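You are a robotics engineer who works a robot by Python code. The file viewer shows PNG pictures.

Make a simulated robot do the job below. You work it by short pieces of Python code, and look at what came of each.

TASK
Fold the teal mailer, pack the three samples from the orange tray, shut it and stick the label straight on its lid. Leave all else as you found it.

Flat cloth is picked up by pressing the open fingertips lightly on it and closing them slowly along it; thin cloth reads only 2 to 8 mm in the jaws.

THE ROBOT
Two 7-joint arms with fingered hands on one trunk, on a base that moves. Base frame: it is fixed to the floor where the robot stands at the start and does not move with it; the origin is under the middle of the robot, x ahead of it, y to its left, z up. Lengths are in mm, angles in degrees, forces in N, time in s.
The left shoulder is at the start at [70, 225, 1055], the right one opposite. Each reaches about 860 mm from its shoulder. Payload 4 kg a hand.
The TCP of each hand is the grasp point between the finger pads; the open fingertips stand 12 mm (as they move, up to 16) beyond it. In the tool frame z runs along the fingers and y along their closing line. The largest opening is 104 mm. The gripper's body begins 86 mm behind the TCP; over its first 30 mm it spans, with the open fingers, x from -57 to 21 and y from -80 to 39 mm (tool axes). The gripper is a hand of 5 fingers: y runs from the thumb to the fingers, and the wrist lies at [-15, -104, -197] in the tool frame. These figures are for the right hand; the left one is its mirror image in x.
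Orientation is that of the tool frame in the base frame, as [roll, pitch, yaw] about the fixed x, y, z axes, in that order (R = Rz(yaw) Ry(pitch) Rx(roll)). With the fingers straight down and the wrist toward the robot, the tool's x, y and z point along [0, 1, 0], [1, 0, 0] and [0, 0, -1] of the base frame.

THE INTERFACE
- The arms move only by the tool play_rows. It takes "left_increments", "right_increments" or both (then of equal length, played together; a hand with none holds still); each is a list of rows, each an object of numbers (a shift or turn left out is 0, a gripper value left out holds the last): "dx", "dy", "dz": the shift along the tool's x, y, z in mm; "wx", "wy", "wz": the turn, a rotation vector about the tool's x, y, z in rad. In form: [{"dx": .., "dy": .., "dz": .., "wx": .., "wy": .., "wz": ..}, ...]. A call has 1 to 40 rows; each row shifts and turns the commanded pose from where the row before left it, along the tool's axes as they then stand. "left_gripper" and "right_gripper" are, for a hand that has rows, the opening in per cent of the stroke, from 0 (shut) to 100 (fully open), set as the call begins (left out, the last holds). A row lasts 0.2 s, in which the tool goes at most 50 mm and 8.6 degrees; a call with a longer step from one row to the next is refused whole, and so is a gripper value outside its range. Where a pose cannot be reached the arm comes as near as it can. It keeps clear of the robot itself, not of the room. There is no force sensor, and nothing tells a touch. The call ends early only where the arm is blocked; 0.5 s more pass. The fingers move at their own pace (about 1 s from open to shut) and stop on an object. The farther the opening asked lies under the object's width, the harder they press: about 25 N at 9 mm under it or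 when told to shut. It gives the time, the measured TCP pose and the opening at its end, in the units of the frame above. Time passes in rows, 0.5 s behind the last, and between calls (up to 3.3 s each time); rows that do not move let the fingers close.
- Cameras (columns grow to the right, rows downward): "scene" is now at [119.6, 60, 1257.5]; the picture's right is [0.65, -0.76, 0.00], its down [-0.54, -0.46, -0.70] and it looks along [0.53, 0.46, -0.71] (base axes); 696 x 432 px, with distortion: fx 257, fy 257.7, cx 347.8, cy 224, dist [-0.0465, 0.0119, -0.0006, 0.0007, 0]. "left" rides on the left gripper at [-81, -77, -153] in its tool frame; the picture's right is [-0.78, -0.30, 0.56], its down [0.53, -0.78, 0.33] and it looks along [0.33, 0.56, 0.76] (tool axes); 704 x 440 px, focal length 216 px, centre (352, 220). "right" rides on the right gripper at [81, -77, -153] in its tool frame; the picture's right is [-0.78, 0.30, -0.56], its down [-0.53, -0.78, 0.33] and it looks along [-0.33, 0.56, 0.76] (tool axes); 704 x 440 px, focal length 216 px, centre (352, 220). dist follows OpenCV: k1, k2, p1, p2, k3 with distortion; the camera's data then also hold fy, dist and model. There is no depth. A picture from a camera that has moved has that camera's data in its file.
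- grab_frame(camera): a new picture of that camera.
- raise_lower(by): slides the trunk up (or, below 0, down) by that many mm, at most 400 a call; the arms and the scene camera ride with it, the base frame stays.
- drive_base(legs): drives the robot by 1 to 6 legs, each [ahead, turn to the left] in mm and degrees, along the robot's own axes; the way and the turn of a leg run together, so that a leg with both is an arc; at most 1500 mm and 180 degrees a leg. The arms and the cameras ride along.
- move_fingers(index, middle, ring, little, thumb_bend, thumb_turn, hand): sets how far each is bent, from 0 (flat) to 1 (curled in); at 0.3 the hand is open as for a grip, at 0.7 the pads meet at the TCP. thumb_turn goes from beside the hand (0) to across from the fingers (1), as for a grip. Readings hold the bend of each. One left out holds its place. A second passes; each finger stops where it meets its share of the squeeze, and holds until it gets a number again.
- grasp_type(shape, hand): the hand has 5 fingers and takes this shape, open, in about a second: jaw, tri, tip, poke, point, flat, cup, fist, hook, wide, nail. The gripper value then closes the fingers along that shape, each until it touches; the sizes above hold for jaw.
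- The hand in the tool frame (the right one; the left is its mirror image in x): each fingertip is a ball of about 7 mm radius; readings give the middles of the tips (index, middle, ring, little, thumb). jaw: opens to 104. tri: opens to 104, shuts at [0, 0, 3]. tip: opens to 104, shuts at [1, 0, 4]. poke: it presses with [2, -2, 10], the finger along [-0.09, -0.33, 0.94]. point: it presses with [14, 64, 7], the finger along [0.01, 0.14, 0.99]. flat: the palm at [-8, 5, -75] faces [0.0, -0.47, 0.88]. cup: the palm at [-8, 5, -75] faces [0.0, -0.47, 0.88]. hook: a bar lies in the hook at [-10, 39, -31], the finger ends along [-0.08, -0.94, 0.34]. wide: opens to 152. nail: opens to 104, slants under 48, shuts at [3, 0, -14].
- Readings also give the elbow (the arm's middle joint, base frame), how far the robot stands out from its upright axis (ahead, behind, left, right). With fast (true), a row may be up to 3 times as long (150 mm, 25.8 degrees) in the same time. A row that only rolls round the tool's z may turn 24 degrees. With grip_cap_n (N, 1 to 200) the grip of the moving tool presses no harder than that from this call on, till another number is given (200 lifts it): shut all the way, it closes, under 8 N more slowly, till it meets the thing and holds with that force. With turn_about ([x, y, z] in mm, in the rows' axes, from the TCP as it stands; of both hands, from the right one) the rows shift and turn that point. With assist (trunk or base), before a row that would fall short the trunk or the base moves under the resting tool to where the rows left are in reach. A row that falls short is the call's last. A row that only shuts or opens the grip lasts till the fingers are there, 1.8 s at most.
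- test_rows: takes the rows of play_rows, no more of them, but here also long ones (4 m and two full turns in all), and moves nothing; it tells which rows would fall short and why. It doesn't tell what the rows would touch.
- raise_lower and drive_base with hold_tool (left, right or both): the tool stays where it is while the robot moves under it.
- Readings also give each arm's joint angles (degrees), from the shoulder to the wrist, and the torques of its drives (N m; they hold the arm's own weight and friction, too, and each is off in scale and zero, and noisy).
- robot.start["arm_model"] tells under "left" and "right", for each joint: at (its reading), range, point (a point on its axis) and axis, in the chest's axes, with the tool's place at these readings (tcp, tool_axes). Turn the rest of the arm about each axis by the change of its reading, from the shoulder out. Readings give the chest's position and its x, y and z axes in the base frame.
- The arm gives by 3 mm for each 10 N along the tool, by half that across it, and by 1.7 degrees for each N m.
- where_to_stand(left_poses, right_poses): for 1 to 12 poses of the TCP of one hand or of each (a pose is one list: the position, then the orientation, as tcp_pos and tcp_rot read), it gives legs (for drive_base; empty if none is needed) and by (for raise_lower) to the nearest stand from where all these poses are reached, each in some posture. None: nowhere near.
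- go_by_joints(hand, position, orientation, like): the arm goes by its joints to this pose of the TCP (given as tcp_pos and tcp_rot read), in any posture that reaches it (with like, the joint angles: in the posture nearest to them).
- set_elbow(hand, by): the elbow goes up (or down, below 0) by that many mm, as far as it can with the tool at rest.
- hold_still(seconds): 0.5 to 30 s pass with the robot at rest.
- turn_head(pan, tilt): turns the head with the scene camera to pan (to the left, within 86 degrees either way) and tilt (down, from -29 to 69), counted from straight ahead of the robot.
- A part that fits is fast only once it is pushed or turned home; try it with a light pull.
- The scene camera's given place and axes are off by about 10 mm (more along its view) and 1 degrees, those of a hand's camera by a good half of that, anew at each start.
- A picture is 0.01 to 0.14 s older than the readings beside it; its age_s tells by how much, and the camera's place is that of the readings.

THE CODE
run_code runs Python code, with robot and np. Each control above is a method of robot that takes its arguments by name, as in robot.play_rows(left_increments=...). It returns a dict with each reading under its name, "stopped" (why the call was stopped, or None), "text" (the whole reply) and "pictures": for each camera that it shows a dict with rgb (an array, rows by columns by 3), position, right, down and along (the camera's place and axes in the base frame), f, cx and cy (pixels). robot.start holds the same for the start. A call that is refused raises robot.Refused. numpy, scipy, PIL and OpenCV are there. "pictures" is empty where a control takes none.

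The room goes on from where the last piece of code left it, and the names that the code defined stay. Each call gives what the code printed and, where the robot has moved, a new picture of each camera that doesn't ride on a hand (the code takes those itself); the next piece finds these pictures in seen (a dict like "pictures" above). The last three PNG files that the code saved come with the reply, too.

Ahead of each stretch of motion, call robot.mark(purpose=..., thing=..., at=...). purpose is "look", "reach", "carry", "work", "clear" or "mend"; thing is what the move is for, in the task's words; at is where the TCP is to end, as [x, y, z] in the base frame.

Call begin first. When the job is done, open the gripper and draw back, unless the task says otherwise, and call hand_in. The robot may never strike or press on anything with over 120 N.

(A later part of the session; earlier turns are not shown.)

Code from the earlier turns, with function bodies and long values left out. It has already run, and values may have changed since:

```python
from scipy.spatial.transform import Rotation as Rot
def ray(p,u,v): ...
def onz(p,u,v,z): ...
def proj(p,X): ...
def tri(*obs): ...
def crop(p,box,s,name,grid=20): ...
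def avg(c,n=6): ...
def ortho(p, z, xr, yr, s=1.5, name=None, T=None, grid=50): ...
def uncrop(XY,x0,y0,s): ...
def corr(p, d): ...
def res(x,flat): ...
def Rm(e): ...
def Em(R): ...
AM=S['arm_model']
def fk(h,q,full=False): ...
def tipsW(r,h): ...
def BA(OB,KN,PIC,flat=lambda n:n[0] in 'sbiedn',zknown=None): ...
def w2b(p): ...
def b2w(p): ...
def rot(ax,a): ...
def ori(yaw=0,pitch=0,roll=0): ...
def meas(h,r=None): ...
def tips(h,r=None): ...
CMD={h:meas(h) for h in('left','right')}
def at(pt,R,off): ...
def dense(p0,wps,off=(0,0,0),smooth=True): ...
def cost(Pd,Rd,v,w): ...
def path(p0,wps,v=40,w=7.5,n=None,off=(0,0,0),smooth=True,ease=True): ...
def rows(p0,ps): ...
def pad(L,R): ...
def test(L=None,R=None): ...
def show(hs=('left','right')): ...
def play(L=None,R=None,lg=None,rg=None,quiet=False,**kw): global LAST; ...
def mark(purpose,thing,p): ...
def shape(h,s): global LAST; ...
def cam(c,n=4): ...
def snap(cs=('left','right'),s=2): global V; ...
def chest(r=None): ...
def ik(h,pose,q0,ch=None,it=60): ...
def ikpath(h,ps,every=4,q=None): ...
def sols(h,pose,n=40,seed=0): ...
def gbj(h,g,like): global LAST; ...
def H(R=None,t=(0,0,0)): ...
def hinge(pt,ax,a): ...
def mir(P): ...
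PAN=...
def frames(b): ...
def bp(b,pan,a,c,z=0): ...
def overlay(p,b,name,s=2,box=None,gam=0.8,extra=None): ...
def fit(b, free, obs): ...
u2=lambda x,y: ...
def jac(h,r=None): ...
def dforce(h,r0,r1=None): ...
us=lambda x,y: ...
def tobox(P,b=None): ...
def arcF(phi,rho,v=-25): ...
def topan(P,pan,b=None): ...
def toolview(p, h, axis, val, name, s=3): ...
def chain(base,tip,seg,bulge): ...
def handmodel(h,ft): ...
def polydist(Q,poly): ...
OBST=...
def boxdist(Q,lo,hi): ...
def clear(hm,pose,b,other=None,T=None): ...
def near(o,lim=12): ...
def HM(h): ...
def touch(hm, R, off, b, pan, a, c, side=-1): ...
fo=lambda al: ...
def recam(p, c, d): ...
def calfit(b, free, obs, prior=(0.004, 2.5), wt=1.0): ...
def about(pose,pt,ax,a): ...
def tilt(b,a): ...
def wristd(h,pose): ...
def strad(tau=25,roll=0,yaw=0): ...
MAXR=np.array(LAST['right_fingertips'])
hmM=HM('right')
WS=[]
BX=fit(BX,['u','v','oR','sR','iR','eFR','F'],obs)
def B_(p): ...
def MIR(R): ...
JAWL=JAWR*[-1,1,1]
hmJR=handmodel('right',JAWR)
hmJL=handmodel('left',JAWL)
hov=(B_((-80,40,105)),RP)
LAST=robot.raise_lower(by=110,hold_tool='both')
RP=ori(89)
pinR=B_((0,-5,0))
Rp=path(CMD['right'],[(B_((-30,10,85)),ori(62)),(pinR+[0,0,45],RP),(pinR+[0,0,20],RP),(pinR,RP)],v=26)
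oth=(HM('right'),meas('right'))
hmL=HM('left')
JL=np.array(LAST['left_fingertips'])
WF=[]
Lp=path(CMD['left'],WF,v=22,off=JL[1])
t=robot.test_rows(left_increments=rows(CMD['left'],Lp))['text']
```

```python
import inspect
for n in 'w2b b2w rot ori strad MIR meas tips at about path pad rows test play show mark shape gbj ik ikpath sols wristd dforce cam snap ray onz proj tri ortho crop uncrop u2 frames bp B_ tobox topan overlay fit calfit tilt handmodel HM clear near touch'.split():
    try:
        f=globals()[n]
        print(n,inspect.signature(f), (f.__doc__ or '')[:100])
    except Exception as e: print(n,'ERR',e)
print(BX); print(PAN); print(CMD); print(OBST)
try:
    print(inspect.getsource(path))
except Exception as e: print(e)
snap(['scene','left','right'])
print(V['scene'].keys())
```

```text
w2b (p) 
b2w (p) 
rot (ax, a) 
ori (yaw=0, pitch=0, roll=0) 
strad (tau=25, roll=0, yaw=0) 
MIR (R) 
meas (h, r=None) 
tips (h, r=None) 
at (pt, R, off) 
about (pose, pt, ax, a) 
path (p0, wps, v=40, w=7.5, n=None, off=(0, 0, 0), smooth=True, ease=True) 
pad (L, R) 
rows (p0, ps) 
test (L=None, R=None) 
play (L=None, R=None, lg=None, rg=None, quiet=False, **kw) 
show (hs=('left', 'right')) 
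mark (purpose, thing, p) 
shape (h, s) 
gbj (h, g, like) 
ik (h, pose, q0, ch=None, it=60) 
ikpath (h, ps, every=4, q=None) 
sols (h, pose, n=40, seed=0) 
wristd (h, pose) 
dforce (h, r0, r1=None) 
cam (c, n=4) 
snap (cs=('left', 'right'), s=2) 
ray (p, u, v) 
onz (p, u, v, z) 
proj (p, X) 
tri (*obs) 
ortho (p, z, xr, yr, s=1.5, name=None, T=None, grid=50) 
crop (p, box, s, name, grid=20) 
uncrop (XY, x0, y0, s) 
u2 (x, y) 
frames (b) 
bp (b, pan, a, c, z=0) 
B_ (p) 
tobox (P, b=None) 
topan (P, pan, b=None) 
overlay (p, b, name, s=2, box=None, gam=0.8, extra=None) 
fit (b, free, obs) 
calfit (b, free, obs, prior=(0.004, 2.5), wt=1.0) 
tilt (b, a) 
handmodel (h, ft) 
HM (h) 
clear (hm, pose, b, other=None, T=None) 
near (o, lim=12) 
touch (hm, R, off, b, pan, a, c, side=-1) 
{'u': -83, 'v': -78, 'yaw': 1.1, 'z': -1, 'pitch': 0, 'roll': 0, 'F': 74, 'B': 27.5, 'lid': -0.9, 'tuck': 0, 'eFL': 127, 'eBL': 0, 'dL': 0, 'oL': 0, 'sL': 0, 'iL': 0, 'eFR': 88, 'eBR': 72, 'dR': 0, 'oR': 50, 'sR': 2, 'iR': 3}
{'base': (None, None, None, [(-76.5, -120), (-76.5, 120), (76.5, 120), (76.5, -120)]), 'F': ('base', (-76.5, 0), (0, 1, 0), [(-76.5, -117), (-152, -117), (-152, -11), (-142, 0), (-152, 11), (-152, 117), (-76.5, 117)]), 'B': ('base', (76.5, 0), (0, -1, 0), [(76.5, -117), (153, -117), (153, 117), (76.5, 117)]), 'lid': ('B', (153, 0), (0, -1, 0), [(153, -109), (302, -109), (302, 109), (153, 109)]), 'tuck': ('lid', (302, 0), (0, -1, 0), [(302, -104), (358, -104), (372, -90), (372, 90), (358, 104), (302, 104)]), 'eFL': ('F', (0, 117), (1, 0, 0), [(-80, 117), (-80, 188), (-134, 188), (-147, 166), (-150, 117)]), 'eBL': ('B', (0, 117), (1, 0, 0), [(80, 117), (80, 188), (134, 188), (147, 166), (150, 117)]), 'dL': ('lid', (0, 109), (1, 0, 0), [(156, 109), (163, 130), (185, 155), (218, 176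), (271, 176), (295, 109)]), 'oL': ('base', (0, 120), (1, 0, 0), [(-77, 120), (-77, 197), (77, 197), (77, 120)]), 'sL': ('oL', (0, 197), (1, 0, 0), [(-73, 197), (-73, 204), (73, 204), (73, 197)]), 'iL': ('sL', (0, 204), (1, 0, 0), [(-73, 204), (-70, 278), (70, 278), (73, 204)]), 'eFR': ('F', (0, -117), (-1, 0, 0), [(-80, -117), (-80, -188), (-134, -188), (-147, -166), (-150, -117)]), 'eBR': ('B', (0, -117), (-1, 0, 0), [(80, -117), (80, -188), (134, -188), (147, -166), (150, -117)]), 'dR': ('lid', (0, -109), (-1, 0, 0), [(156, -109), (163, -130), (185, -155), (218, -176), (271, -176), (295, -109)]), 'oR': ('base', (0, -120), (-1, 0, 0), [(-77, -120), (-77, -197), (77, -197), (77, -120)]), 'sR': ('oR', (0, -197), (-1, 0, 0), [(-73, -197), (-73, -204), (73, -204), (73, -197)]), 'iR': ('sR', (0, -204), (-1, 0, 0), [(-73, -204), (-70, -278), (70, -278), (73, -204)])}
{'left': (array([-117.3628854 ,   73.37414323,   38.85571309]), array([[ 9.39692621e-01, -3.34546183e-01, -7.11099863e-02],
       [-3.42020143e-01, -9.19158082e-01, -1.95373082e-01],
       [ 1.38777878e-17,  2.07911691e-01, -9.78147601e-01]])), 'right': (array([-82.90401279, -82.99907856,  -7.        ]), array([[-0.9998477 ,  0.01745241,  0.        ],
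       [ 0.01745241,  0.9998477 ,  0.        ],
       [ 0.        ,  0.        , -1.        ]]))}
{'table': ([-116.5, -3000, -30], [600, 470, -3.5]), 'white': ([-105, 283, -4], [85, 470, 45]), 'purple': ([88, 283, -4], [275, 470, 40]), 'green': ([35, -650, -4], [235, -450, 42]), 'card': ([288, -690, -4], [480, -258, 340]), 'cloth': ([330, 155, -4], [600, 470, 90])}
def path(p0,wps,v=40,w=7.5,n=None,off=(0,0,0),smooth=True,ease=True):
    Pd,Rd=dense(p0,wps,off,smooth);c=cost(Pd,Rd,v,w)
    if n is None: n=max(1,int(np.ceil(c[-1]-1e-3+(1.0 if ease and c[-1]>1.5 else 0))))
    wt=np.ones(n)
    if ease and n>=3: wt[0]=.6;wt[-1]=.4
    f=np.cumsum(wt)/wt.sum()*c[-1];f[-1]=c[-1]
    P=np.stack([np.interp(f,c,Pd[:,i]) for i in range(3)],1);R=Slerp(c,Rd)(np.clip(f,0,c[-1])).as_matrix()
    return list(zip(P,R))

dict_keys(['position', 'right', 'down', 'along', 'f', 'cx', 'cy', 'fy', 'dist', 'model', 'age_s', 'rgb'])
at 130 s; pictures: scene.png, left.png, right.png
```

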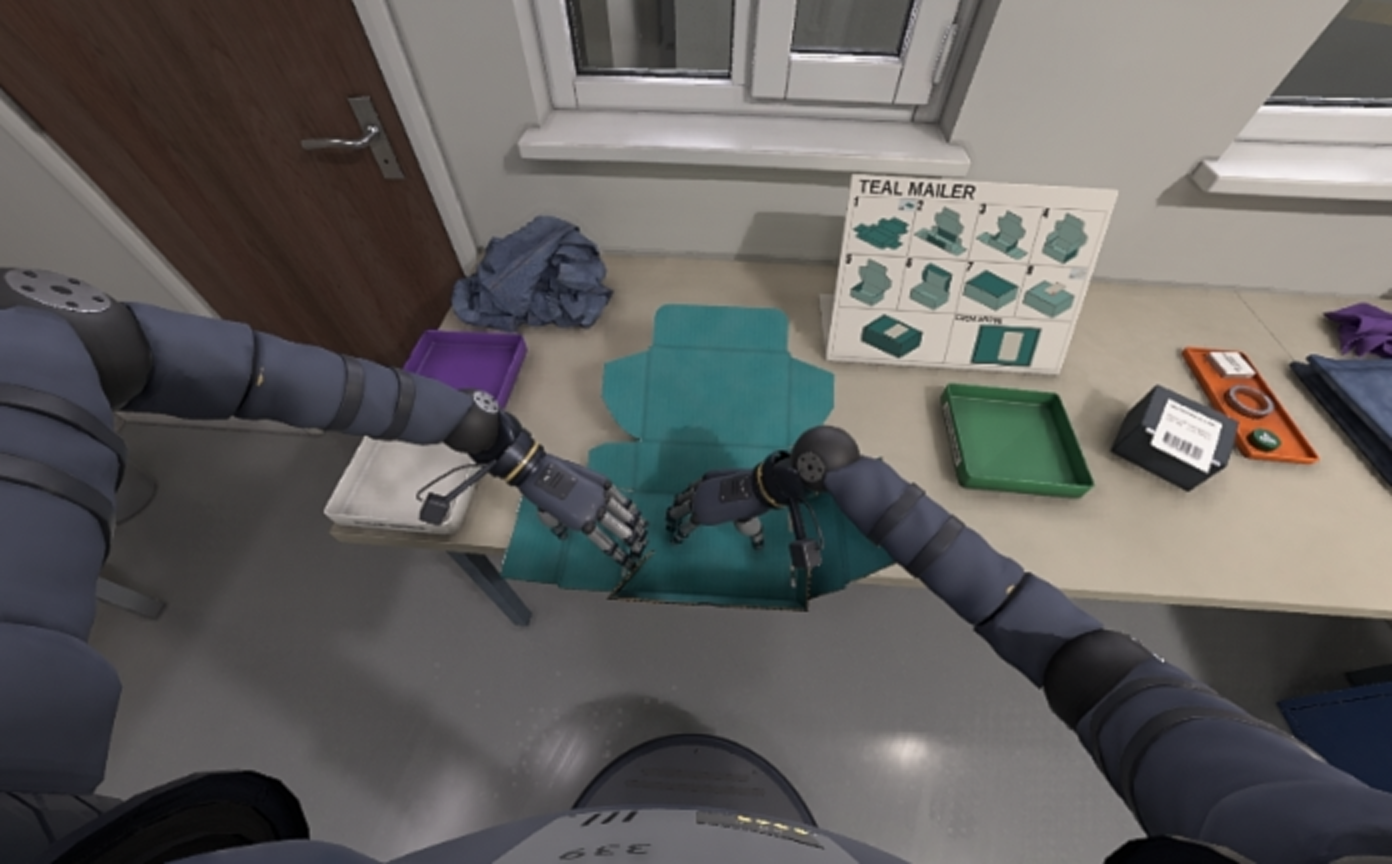

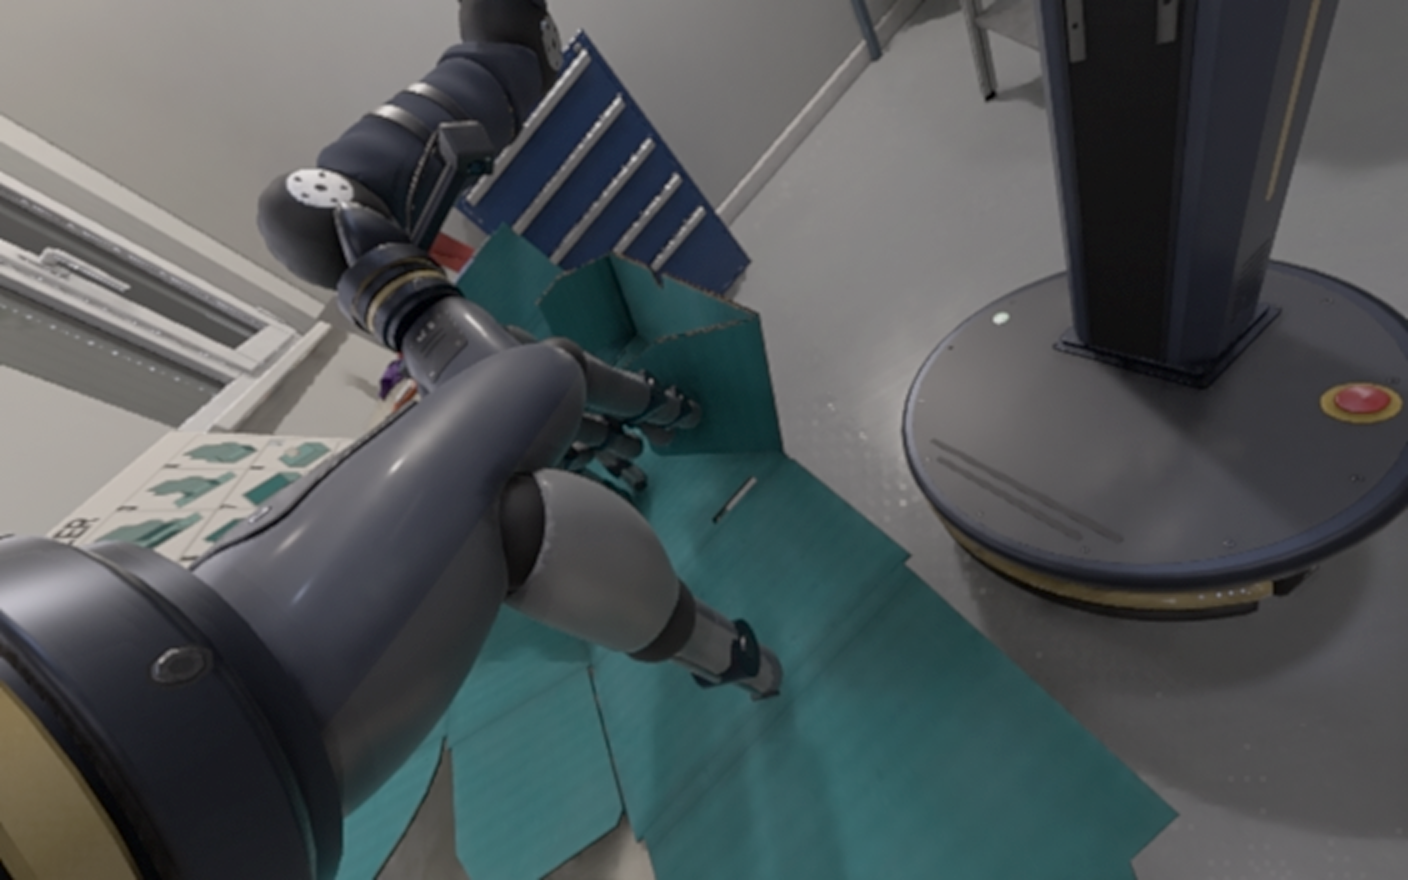

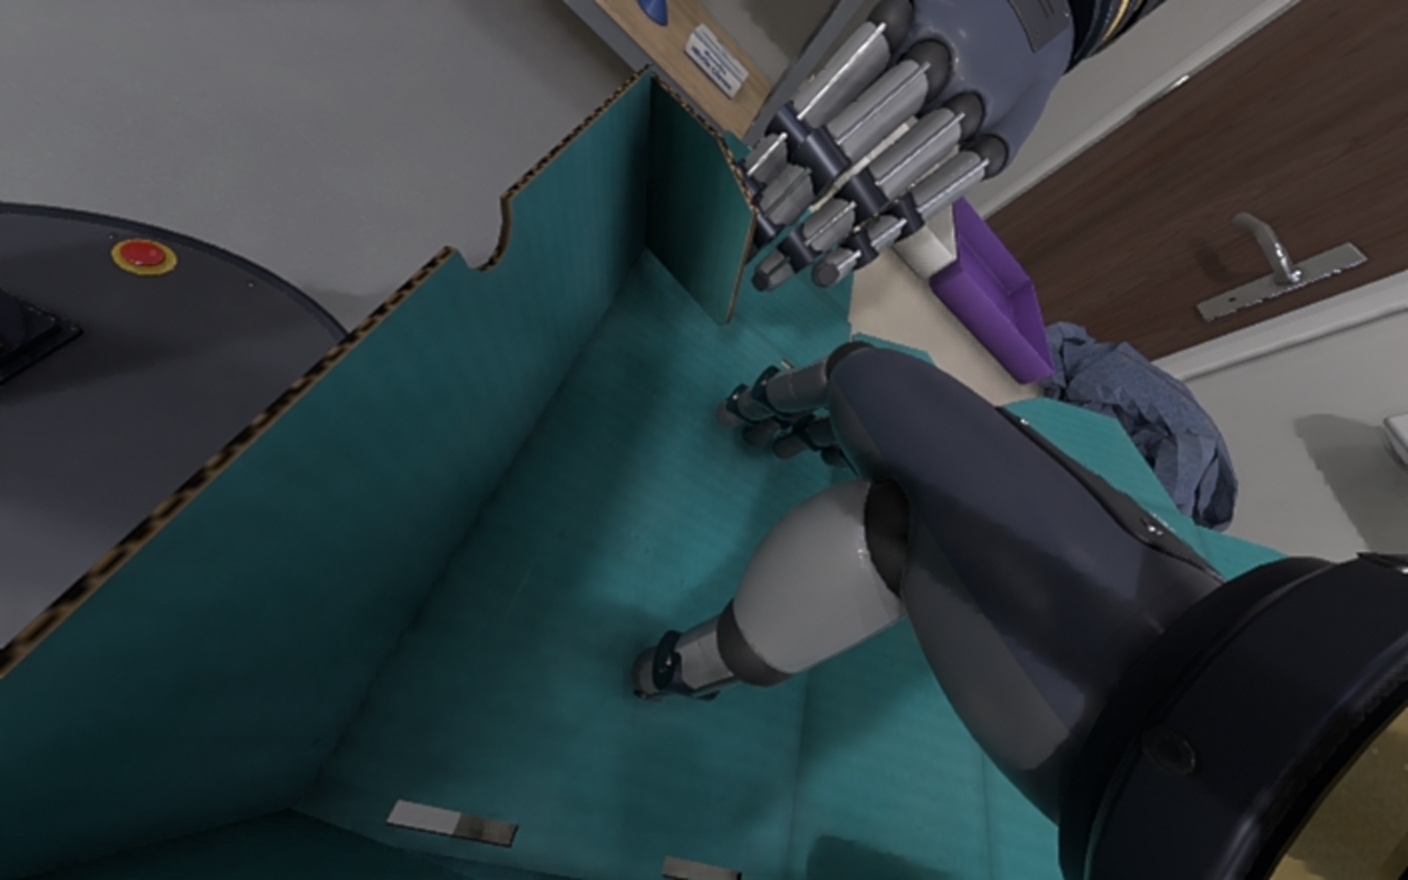

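```python
show()
```

```text
left tcp [-118.8   74.3   39.5] err [-1.4  0.9  0.6] rot err [-0.2 -0.2 -0.1] open 95.4 jaw elbow [-198.  348.  443.]
   tips [[-143.4, 24.6, 48.4], [-127.9, 18.6, 47.3], [-111.8, 12.2, 51.2], [-95.8, 12.4, 69.0], [-98.5, 126.5, 25.4]]
   q [87.7, 38.1, -138.1, 88.4, -12.4, 41.8, 57.0] tau [15.64, -0.62, 4.04, 0.0, 0.5, 0.63, -0.01]
right tcp [-80.4 -83.    6.5] err [ 2.5 -0.  13.5] rot err [ 1.6 -0.8  0.1] open 92.7 jaw elbow [-286. -413.  207.]
   tips [[-85.4, -26.9, 5.1], [-67.7, -26.2, 4.3], [-51.1, -26.6, 8.2], [-37.5, -28.8, 26.9], [-81.1, -140.1, 2.3]]
   q [29.3, 23.0, -51.9, 90.0, 63.6, -63.5, -47.8] tau [2.99, 1.45, -1.78, -1.99, -1.59, -0.23, -0.02]
at 130 s; pictures: none, as the robot has not moved
```

```python
print(AM['left']['range']);print(AM['right']['range'])
print([(w[0].round()) for w in WF])
obs=[(V['right'],'F',-152,117,u2(649,68)),(V['right'],'F',-152,11,u2(503,195)),(V['right'],'F',-152,-11,u2(450,250)),(V['left'],'F',-152,117,u2(758,314)),(V['left'],'F',-152,-117,u2(612,255)),(V['scene'],'F',-152,117,u2(608,599)),(V['scene'],'F',-152,-117,u2(809,609)),
(V['right'],'eFL',-80,188,u2(728,321)),(V['right'],'eFL',-134,188,u2(755,207)),(V['left'],'oL',-77,197,u2(909,555)),(V['left'],'iL',-70,278,u2(1177,814)),(V['left'],'eFR',-134,-188,u2(540,302))]
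b=fit(BX,['F','eFL','eFR','u','v','yaw'],obs)
overlay(V['right'],b,'right.png');overlay(V['left'],b,'left.png');overlay(V['scene'],b,'scene.png',5,(230,140,460,320))
```

```text
[[-66.0, 170.0], [-23.0, 147.0], [-147.0, 147.0], [2.0, 144.0], [-164.0, 164.0], [-115.0, 115.0], [-172.0, 172.0]]
[[-66.0, 170.0], [-23.0, 147.0], [-147.0, 147.0], [2.0, 144.0], [-164.0, 164.0], [-115.0, 115.0], [-172.0, 172.0]]
[array([-269.,   91.,   13.]), array([-246.,  102.,   32.]), array([-210.,  120.,   37.]), array([-175.,  125.,   40.]), array([-145.,  113.,   42.]), array([-126.,   92.,   41.]), array([-117.,   73.,   39.])]
{'F': 61.7, 'eFL': 125.9, 'eFR': 75.7, 'u': -83.2, 'v': -74.1, 'yaw': 1.2} res [1.9 1.5 4.5 2.9 1.1 0.2 1.4 0.7 2.3 0.7 2.8 0.3]
at 130 s; pictures: right.png, left.png, scene.png
```

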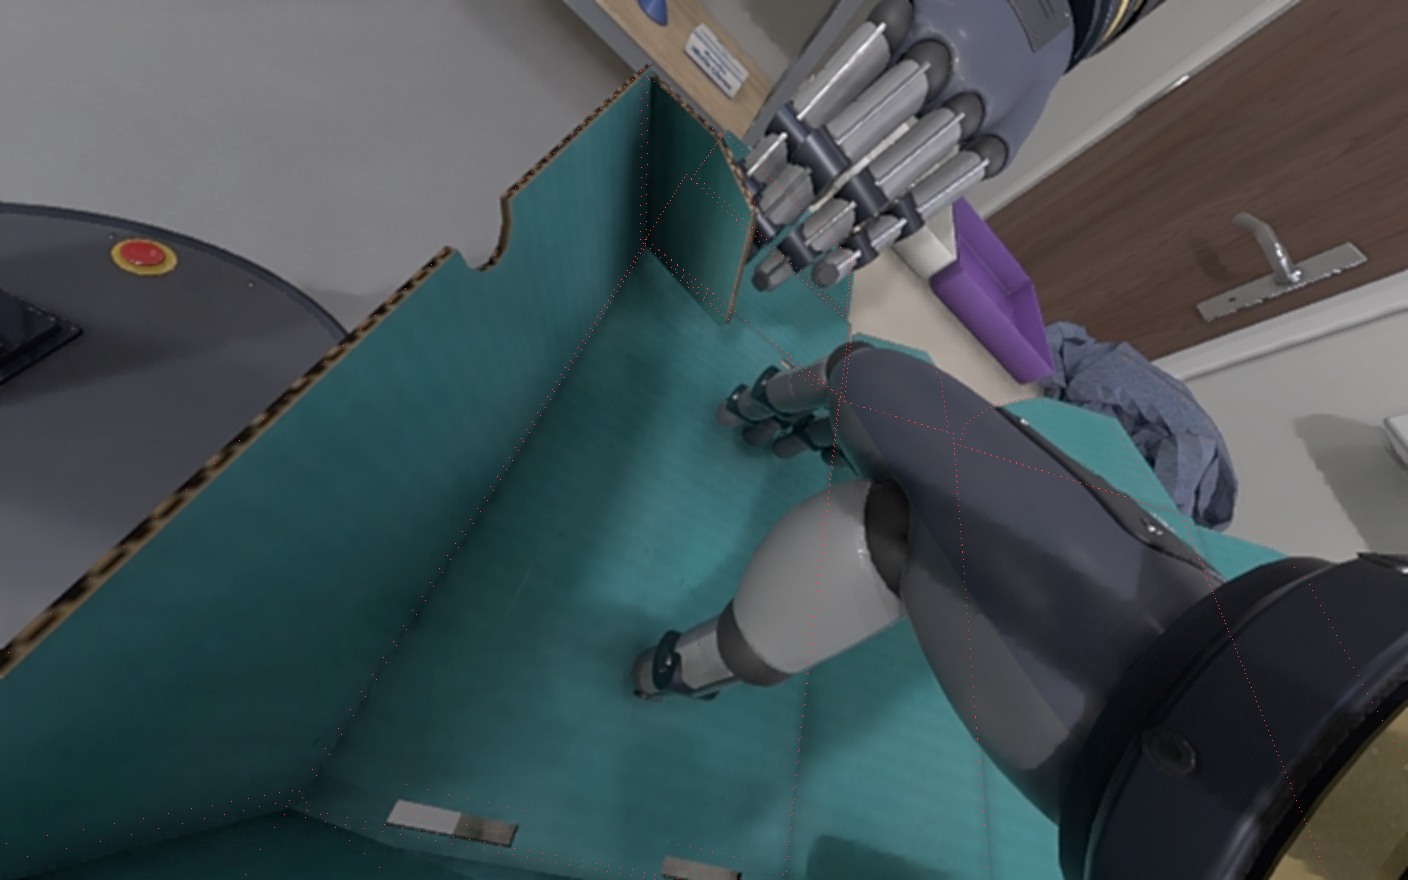

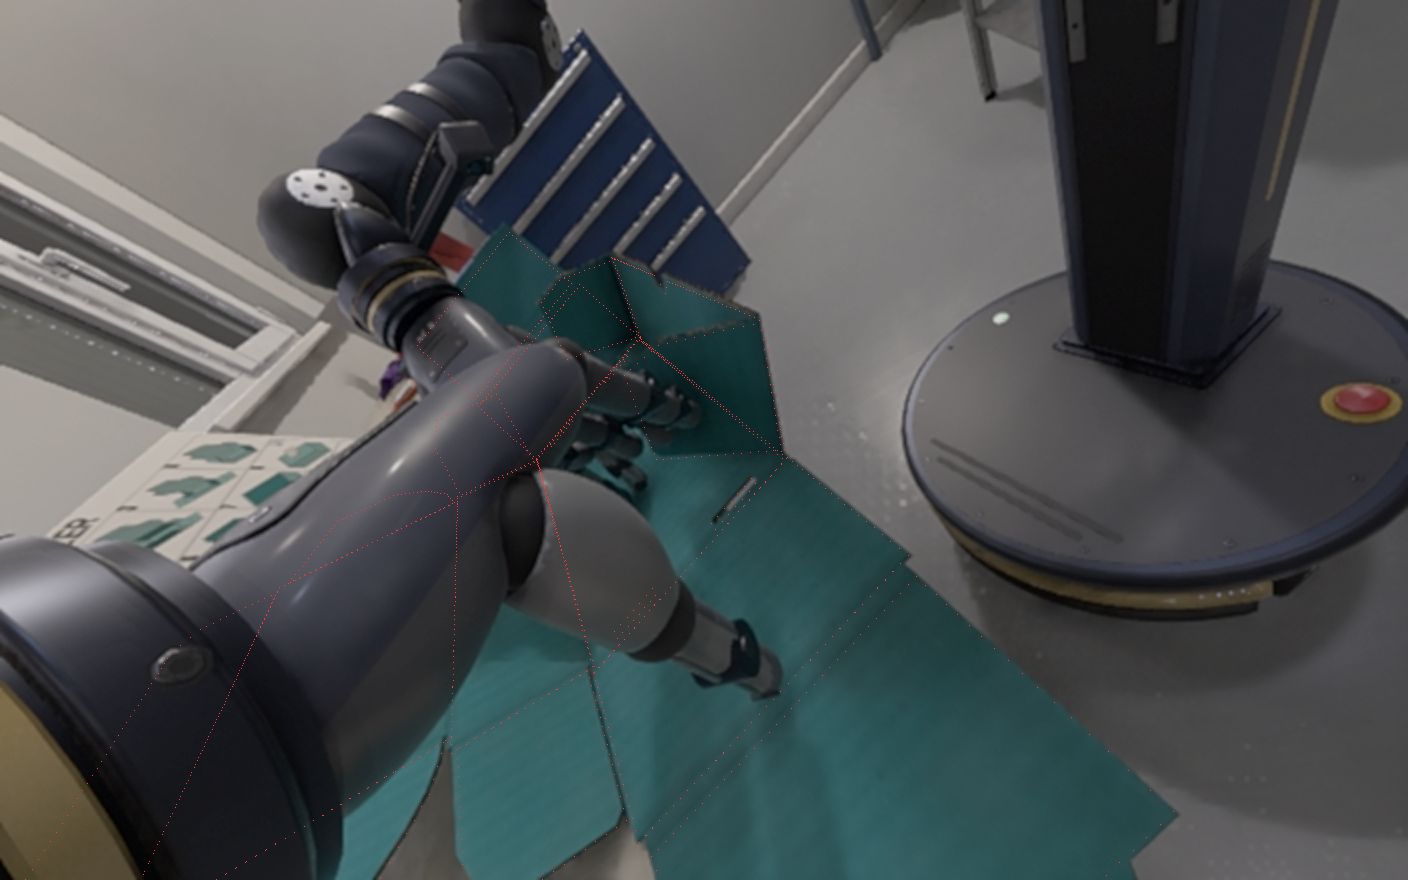

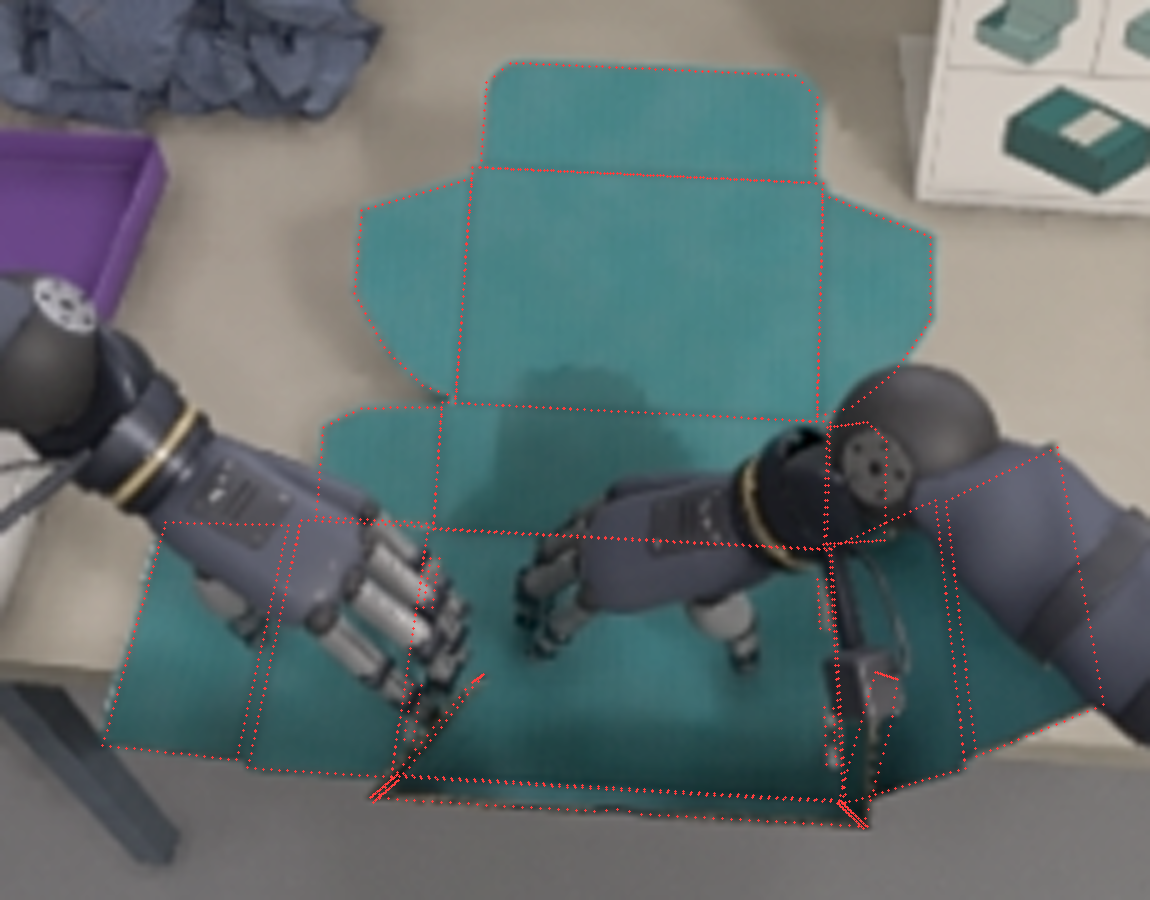

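```python
BX=dict(b);BX['eFR']=84
def BR(): return frames(BX)['base'][:3,:3]
def atb(p,R,off): return at(B_(p),BR()@R,off)
def SL(tau,roll=0,yaw=0): return MIR(strad(tau,roll,yaw))
TH=np.array(JAWL[4]);IX=np.array(JAWL[0]);print(JAWL)
p0=CMD['left']
w1=(p0[0]+[12,50,18],ori(-85,14))
w2=atb((-105,150,100),SL(55,0,-35),TH)
w3=atb((-128,112,72),SL(42,0,0),TH)
w4=atb((-120,98,56),SL(40,0,0),TH)
w5=atb((-95,98,58),SL(40,0,0),TH)
for nm,w in zip('12345',(w1,w2,w3,w4,w5)): print(nm,tobox(w[0]).round(),w[1][:,1].round(2),w[1][:,2].round(2),round(wristd('left',w)))
L=path(p0,[w1,w2,w3,w4,w5],v=35,off=TH)
bb=dict(BX,eFL=68);oth=(HM('right'),meas('right'))
for i,ps in enumerate(L): print(i,tobox(ps[0]+ps[1]@TH).round(),tobox(ps[0]+ps[1]@IX).round(),near(clear(hmJL,ps,bb,oth),10))
q=ikpath('left',L,3)
test(L)
WIDEL=np.array([(-6,83,-14),(11,85,-13),(28,86,-17),(43,78,-36),(0,-84,-14.)])
hy=atb((86,100,62),SL(10,-9),WIDEL[0])
for a in(0,30,50):
    ps=about(hy,B_((76.5,0,0)),BR()[:,1],a);print('sup',a,round(wristd('left',ps)));sols('left',ps,15)
```

```text
[[ -6.   59.    3. ]
 [ 11.   59.5   4. ]
 [ 28.   60.    0. ]
 [ 43.   57.  -19. ]
 [ -0.4 -59.6   3. ]]
1 [-18. 198.  58.] [ 0.08 -0.97  0.24] [ 0.02 -0.24 -0.97] 453
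2 [-57. 186. 102.] [0.81 0.59 0.  ] [ 0.34 -0.46 -0.82] 268
3 [-68. 114.  74.] [1.   0.02 0.  ] [ 0.02 -0.74 -0.67] 345
4 [-60. 101.  58.] [1.   0.02 0.  ] [ 0.02 -0.77 -0.64] 366
5 [-35. 101.  60.] [1.   0.02 0.  ] [ 0.02 -0.77 -0.64] 379
0 [-12. 214.  27.] [-51. 105.  53.] {'eFL': (8.3, 'index1')}
1 [-16. 235.  32.] [-40. 122.  59.] {'eFL': (1.1, 'index2')}
2 [-19. 250.  37.] [-29. 135.  65.] {'eFL': (2.6, 'index3')}
3 [-23. 255.  41.] [-18. 140.  71.] {}
4 [-28. 254.  46.] [ -7. 142.  79.] {}
5 [-32. 251.  51.] [  3. 144.  86.] {}
6 [-37. 248.  55.] [ 12. 146.  93.] {}
7 [-42. 243.  60.] [ 20. 149.  99.] {}
8 [-47. 237.  65.] [ 27. 153. 105.] {}
9 [-52. 231.  70.] [ 32. 158. 109.] {}
10 [-58. 224.  75.] [ 37. 162. 113.] {}
11 [-63. 216.  79.] [ 39. 168. 116.] {}
12 [-68. 208.  84.] [ 40. 173. 118.] {}
13 [-74. 199.  88.] [ 39. 179. 119.] {}
14 [-79. 191.  91.] [ 36. 185. 119.] {}
15 [-85. 182.  94.] [ 31. 191. 118.] {}
16 [-90. 173.  97.] [ 25. 198. 116.] {}
17 [-95. 165.  98.] [ 16. 203. 112.] {}
18 [-100.  157.  100.] [  6. 209. 108.] {}
19 [-105.  150.  100.] [ -5. 214. 103.] {}
20 [-111.  143.   99.] [ -4. 195. 101.] {}
21 [-116.  137.   95.] [ -4. 176.  97.] {}
22 [-122.  131.   89.] [ -6. 155.  91.] {}
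23 [-126.  122.   81.] [ -8. 133.  84.] {}
24 [-128.  112.   72.] [ -9. 108.  76.] {'F': (8.2, 'thumbT')}
25 [-109.   98.   56.] [10. 94. 61.] {'F': (-8.0, 'thumbT'), 'eFL': (-3.8, 'thumb2')}
26 [-95.  98.  58.] [24. 94. 62.] {'F': (2.9, 'thumbT'), 'eFL': (-3.7, 'thumb2')}
0 [  84.   44. -131.   90.  -20.   41.   64.] 0.0 elbow [-221.  370.  433.]
3 [  74.   60. -115.   98.  -32.   32.   81.] 0.0 elbow [-298.  428.  412.]
6 [  65.   67. -105.  104.  -31.   21.   95.] 0.0 elbow [-337.  445.  404.]
9 [  62.   71. -103.  112.  -25.    4.  105.] 0.0 elbow [-361.  455.  407.]
12 [ 47.  74. -91. 121. -14. -16. 107.] 0.0 elbow [-387.  460.  395.]
15 [ 31.  72. -78. 130. -13. -38. 118.] 0.0 elbow [-403.  456.  371.]
18 [ 18.  66. -68. 136. -13. -62. 128.] 0.0 elbow [-414.  442.  329.]
21 [ 10.  66. -61. 134. -12. -48. 126.] 0.0 elbow [-433.  441.  322.]
24 [ 12.  63. -62. 122.  -3. -19. 111.] 0.0 elbow [-423.  432.  309.]
26 [ 17.  57. -63. 115.   4. -16. 105.] 0.0 elbow [-403.  415.  286.]
27 rows: every row is in reach
left fingertips at the last pose, as now bent (base frame): [[510.0, 375.0, 846.0], [508.0, 386.0, 833.0], [504.0, 399.0, 822.0], [494.0, 421.0, 822.0], [401.0, 346.0, 841.0]]
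sup 0 464
[  48.   51. -105.   94.   68.   29.   78.] [-307.  395.  317.]
[  33.   52.  -85.   94. -131.  -21.  -90.] [-346.  397.  288.]
[ -4. -13.  23.  94.  68. -77.  -0.] [-467.   83.  145.]
[  72.  -23.  144.   94.  -26. -109.  -73.] [-171.   37.  360.]
sup 30 463
[  72.   48. -122.   95. -133.  -14.  -43.] [-250.  386.  389.]
[  66.   50. -113.   95.   28.   12.  153.] [-265.  393.  373.]
[  43.   52.  -80.   95.  -53.   16. -138.] [-317.  398.  312.]
[ 28.  49. -59.  95. 105. -26.  56.] [-350.  385.  270.]
[  25.   47.  -54.   95.  -79.   28. -123.] [-358.  379.  260.]
[   4.    5.    5.   95. -119.   76. -132.] [-419.  178.  143.]
[  6.  -7.  17.  95.  51. -87.  41.] [-405.  111.  146.]
[ 87. -21. 146.  95. 132.  90. 137.] [-150.   44.  435.]
sup 50 502
[  88.   35. -143.   84. -145.  -27.    1.] [-189.  331.  446.]
[  62.   47.  -98.   84.  -40.   28. -124.] [-256.  378.  355.]
[  36.   43.  -57.   84.  -76.   45. -107.] [-308.  361.  271.]
[ 31.  40. -49.  84.  98. -50.  74.] [-319.  349.  252.]
[  16.   10.   -2.   84. -117.   84. -112.] [-355.  208.  163.]
[ 17.  -3.  13.  84.  48. -96.  60.] [-346.  137.  160.]
[  25.  -20.   37.   84.   23. -107.   44.] [-311.   49.  192.]
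[ 88. -21. 142.  84. 118.  85. 165.] [-148.   49.  443.]
at 130 s; pictures: scene
```

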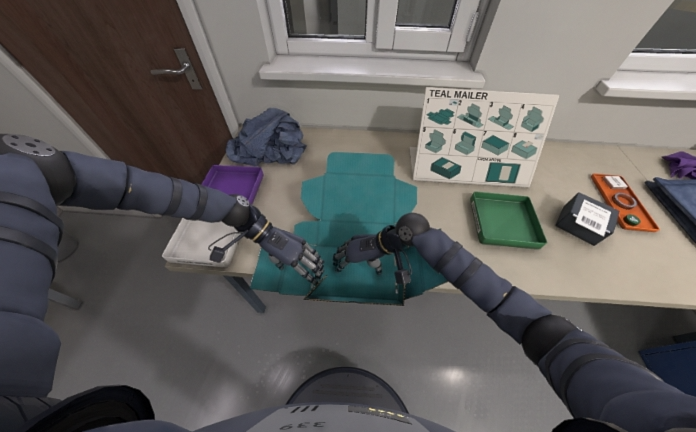

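```python
from scipy.spatial.transform import Slerp
def sl(Ra,Rb,t): return Slerp([0,1],Rot.from_matrix([Ra,Rb]))(t).as_matrix()
Rb=BR()@SL(40)
print(np.degrees(Rot.from_matrix(p0[1].T@Rb).magnitude()))
w1=at(B_((-48,150,72)),sl(p0[1],Rb,.18),IX)
w2=at(B_((-22,150,95)),sl(p0[1],Rb,.5),IX)
w3=at(B_((-132,135,78)),sl(p0[1],Rb,.9),TH)
w4=at(B_((-126,102,58)),Rb,TH)
w5=at(B_((-97,98,58)),Rb,TH)
L=path(p0,[w1,w2,w3,w4],v=35,w=8,off=(0,0,0),ease=False)
L2=path(w4,[w5],v=12,ease=False)
for i,ps in enumerate(L+L2): print(i,tobox(ps[0]+ps[1]@TH).round(),tobox(ps[0]+ps[1]@IX).round(),near(clear(hmJL,ps,bb,oth),10))
for F in (72,76,80,84): print(F,near(clear(hmJL,w5,dict(bb,F=F,eFL=80),oth),10))
q=ikpath('left',L+L2,3)
test(L+L2)
```

```text
113.85785641200934
0 [-22. 234.  29.] [-55. 124.  58.] {'eFL': (-5.5, 'index2')}
1 [-33. 257.  33.] [-51. 145.  67.] {'eFL': (-5.5, 'middleT')}
2 [-43. 262.  36.] [-47. 150.  74.] {'eFL': (-1.3, 'indexT')}
3 [-53. 261.  40.] [-41. 149.  80.] {'eFL': (-1.3, 'indexT')}
4 [-62. 257.  44.] [-35. 149.  86.] {'eFL': (4.8, 'indexT')}
5 [-71. 252.  48.] [-29. 149.  91.] {}
6 [-80. 246.  52.] [-24. 150.  94.] {}
7 [-89. 238.  56.] [-20. 150.  96.] {}
8 [-99. 225.  59.] [-18. 147.  97.] {}
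9 [-109.  208.   64.] [-18. 140.  98.] {}
10 [-118.  188.   68.] [-18. 132.  98.] {}
11 [-126.  167.   72.] [-18. 123.  96.] {}
12 [-131.  145.   76.] [-17. 115.  94.] {}
13 [-132.  124.   75.] [-15. 107.  87.] {}
14 [-126.  102.   58.] [-7. 98. 62.] {'F': (-0.2, 'thumb3'), 'eFL': (1.7, 'thumb3')}
15 [-116.  101.   58.] [ 2. 97. 62.] {'F': (-8.7, 'thumb3'), 'eFL': (-3.0, 'thumb3')}
16 [-107.   99.   58.] [12. 96. 62.] {'F': (-7.4, 'thumbT'), 'eFL': (-3.5, 'thumb2')}
17 [-97.  98.  58.] [22. 94. 62.] {'F': (1.2, 'thumbT'), 'eFL': (-3.6, 'thumb2')}
72 {'F': (-7.9, 'thumbT'), 'eFL': (-6.2, 'thumb2')}
76 {'F': (-9.0, 'thumb3'), 'eFL': (-6.9, 'thumb2')}
80 {'F': (-9.7, 'thumb2'), 'eFL': (-7.5, 'thumb2')}
84 {'F': (-5.4, 'thumb2'), 'eFL': (-4.1, 'thumb2')}
0 [  83.   47. -131.   89.  -19.   45.   65.] 0.0 elbow [-233.  381.  430.]
3 [  69.   60. -111.   91.  -24.   46.   82.] 0.0 elbow [-302.  427.  400.]
6 [  58.   67. -100.   97.  -20.   37.   94.] 0.0 elbow [-343.  444.  389.]
9 [ 48.  71. -94. 107. -10.  20. 101.] 0.0 elbow [-375.  453.  383.]
12 [ 22.  69. -71. 119.   8.  -3.  94.] 0.0 elbow [-410.  448.  345.]
15 [  6.  57. -54. 118.   9. -17.  95.] 0.0 elbow [-434.  414.  277.]
17 [ 11.  55. -56. 115.  14. -17.  92.] 0.0 elbow [-419.  410.  274.]
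18 rows: every row is in reach
left fingertips at the last pose, as now bent (base frame): [[509.0, 375.0, 846.0], [506.0, 385.0, 833.0], [502.0, 399.0, 822.0], [493.0, 420.0, 823.0], [399.0, 346.0, 842.0]]
at 130 s; pictures: scene
```

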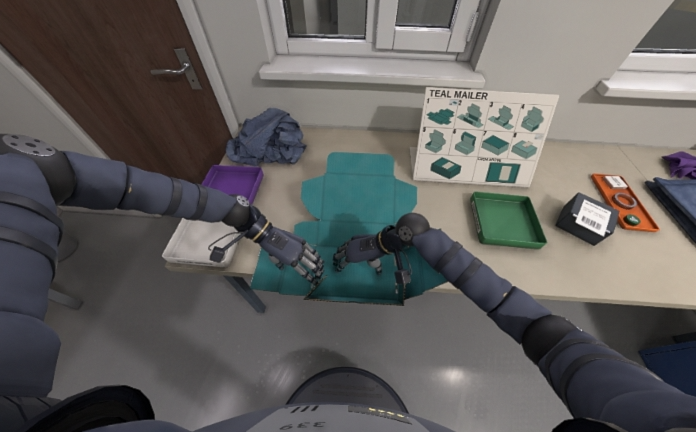

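```python
w1=at(B_((-50,160,70)),sl(p0[1],Rb,.16),IX)
w2=at(B_((-24,157,95)),sl(p0[1],Rb,.5),IX)
w3=at(B_((-135,137,76)),sl(p0[1],Rb,.9),TH)
w4=at(B_((-130,104,56)),Rb,TH)
for u in np.arange(-120,-85,1.):
    w5=at(B_((u,101,56)),Rb,TH)
    if clear(hmJL,w5,dict(bb,F=79))['F'][0]<=0: break
print(u)
L=path(p0,[w1,w2,w3,w4],v=35,w=8,ease=False)+path(w4,[w5],v=12,ease=False)
mark('work','front wall of the teal mailer',w5[0])
r0=LAST
play(L)
snap(['left','right'])
BX.update(F=79,eFL=82)
overlay(V['right'],BX,'right.png');overlay(V['left'],BX,'left.png');overlay(V['scene'],BX,'scene.png',5,(230,140,460,320))
```

```text
-108.0
t 134.3 rows 17 chest z 1253.0
left tcp [-133.8   29.9   55.1] err [-0.1  1.5 -1.5] rot err [ 0.2 -0.3 -0.2] open 95.0 jaw elbow [-456.  397.  251.]
   tips [[-76.7, 25.0, 58.4], [-76.8, 35.1, 44.8], [-77.0, 48.7, 35.1], [-79.1, 72.5, 34.4], [-192.0, 27.4, 54.0]]
   q [-1.2, 51.7, -42.2, 116.2, 30.5, -18.6, 68.6] tau [6.16, 7.26, 3.93, 3.85, -0.23, 1.37, -0.04]
right tcp [-80.1 -82.7   6.5] err [ 2.9  0.3 13.5] rot err [ 1.6 -0.8  0. ] open 93.6 jaw elbow [-284. -413.  204.]
   tips [[-85.0, -26.5, 5.1], [-68.8, -25.2, 4.0], [-50.7, -26.3, 8.2], [-37.1, -28.5, 26.9], [-80.9, -139.8, 2.3]]
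   q [29.5, 23.1, -51.9, 90.4, 63.5, -63.8, -47.3] tau [2.73, 2.26, -2.06, -1.95, -1.65, -0.53, -0.04]
at 134 s; pictures: scene, right.png, left.png, scene.png
```

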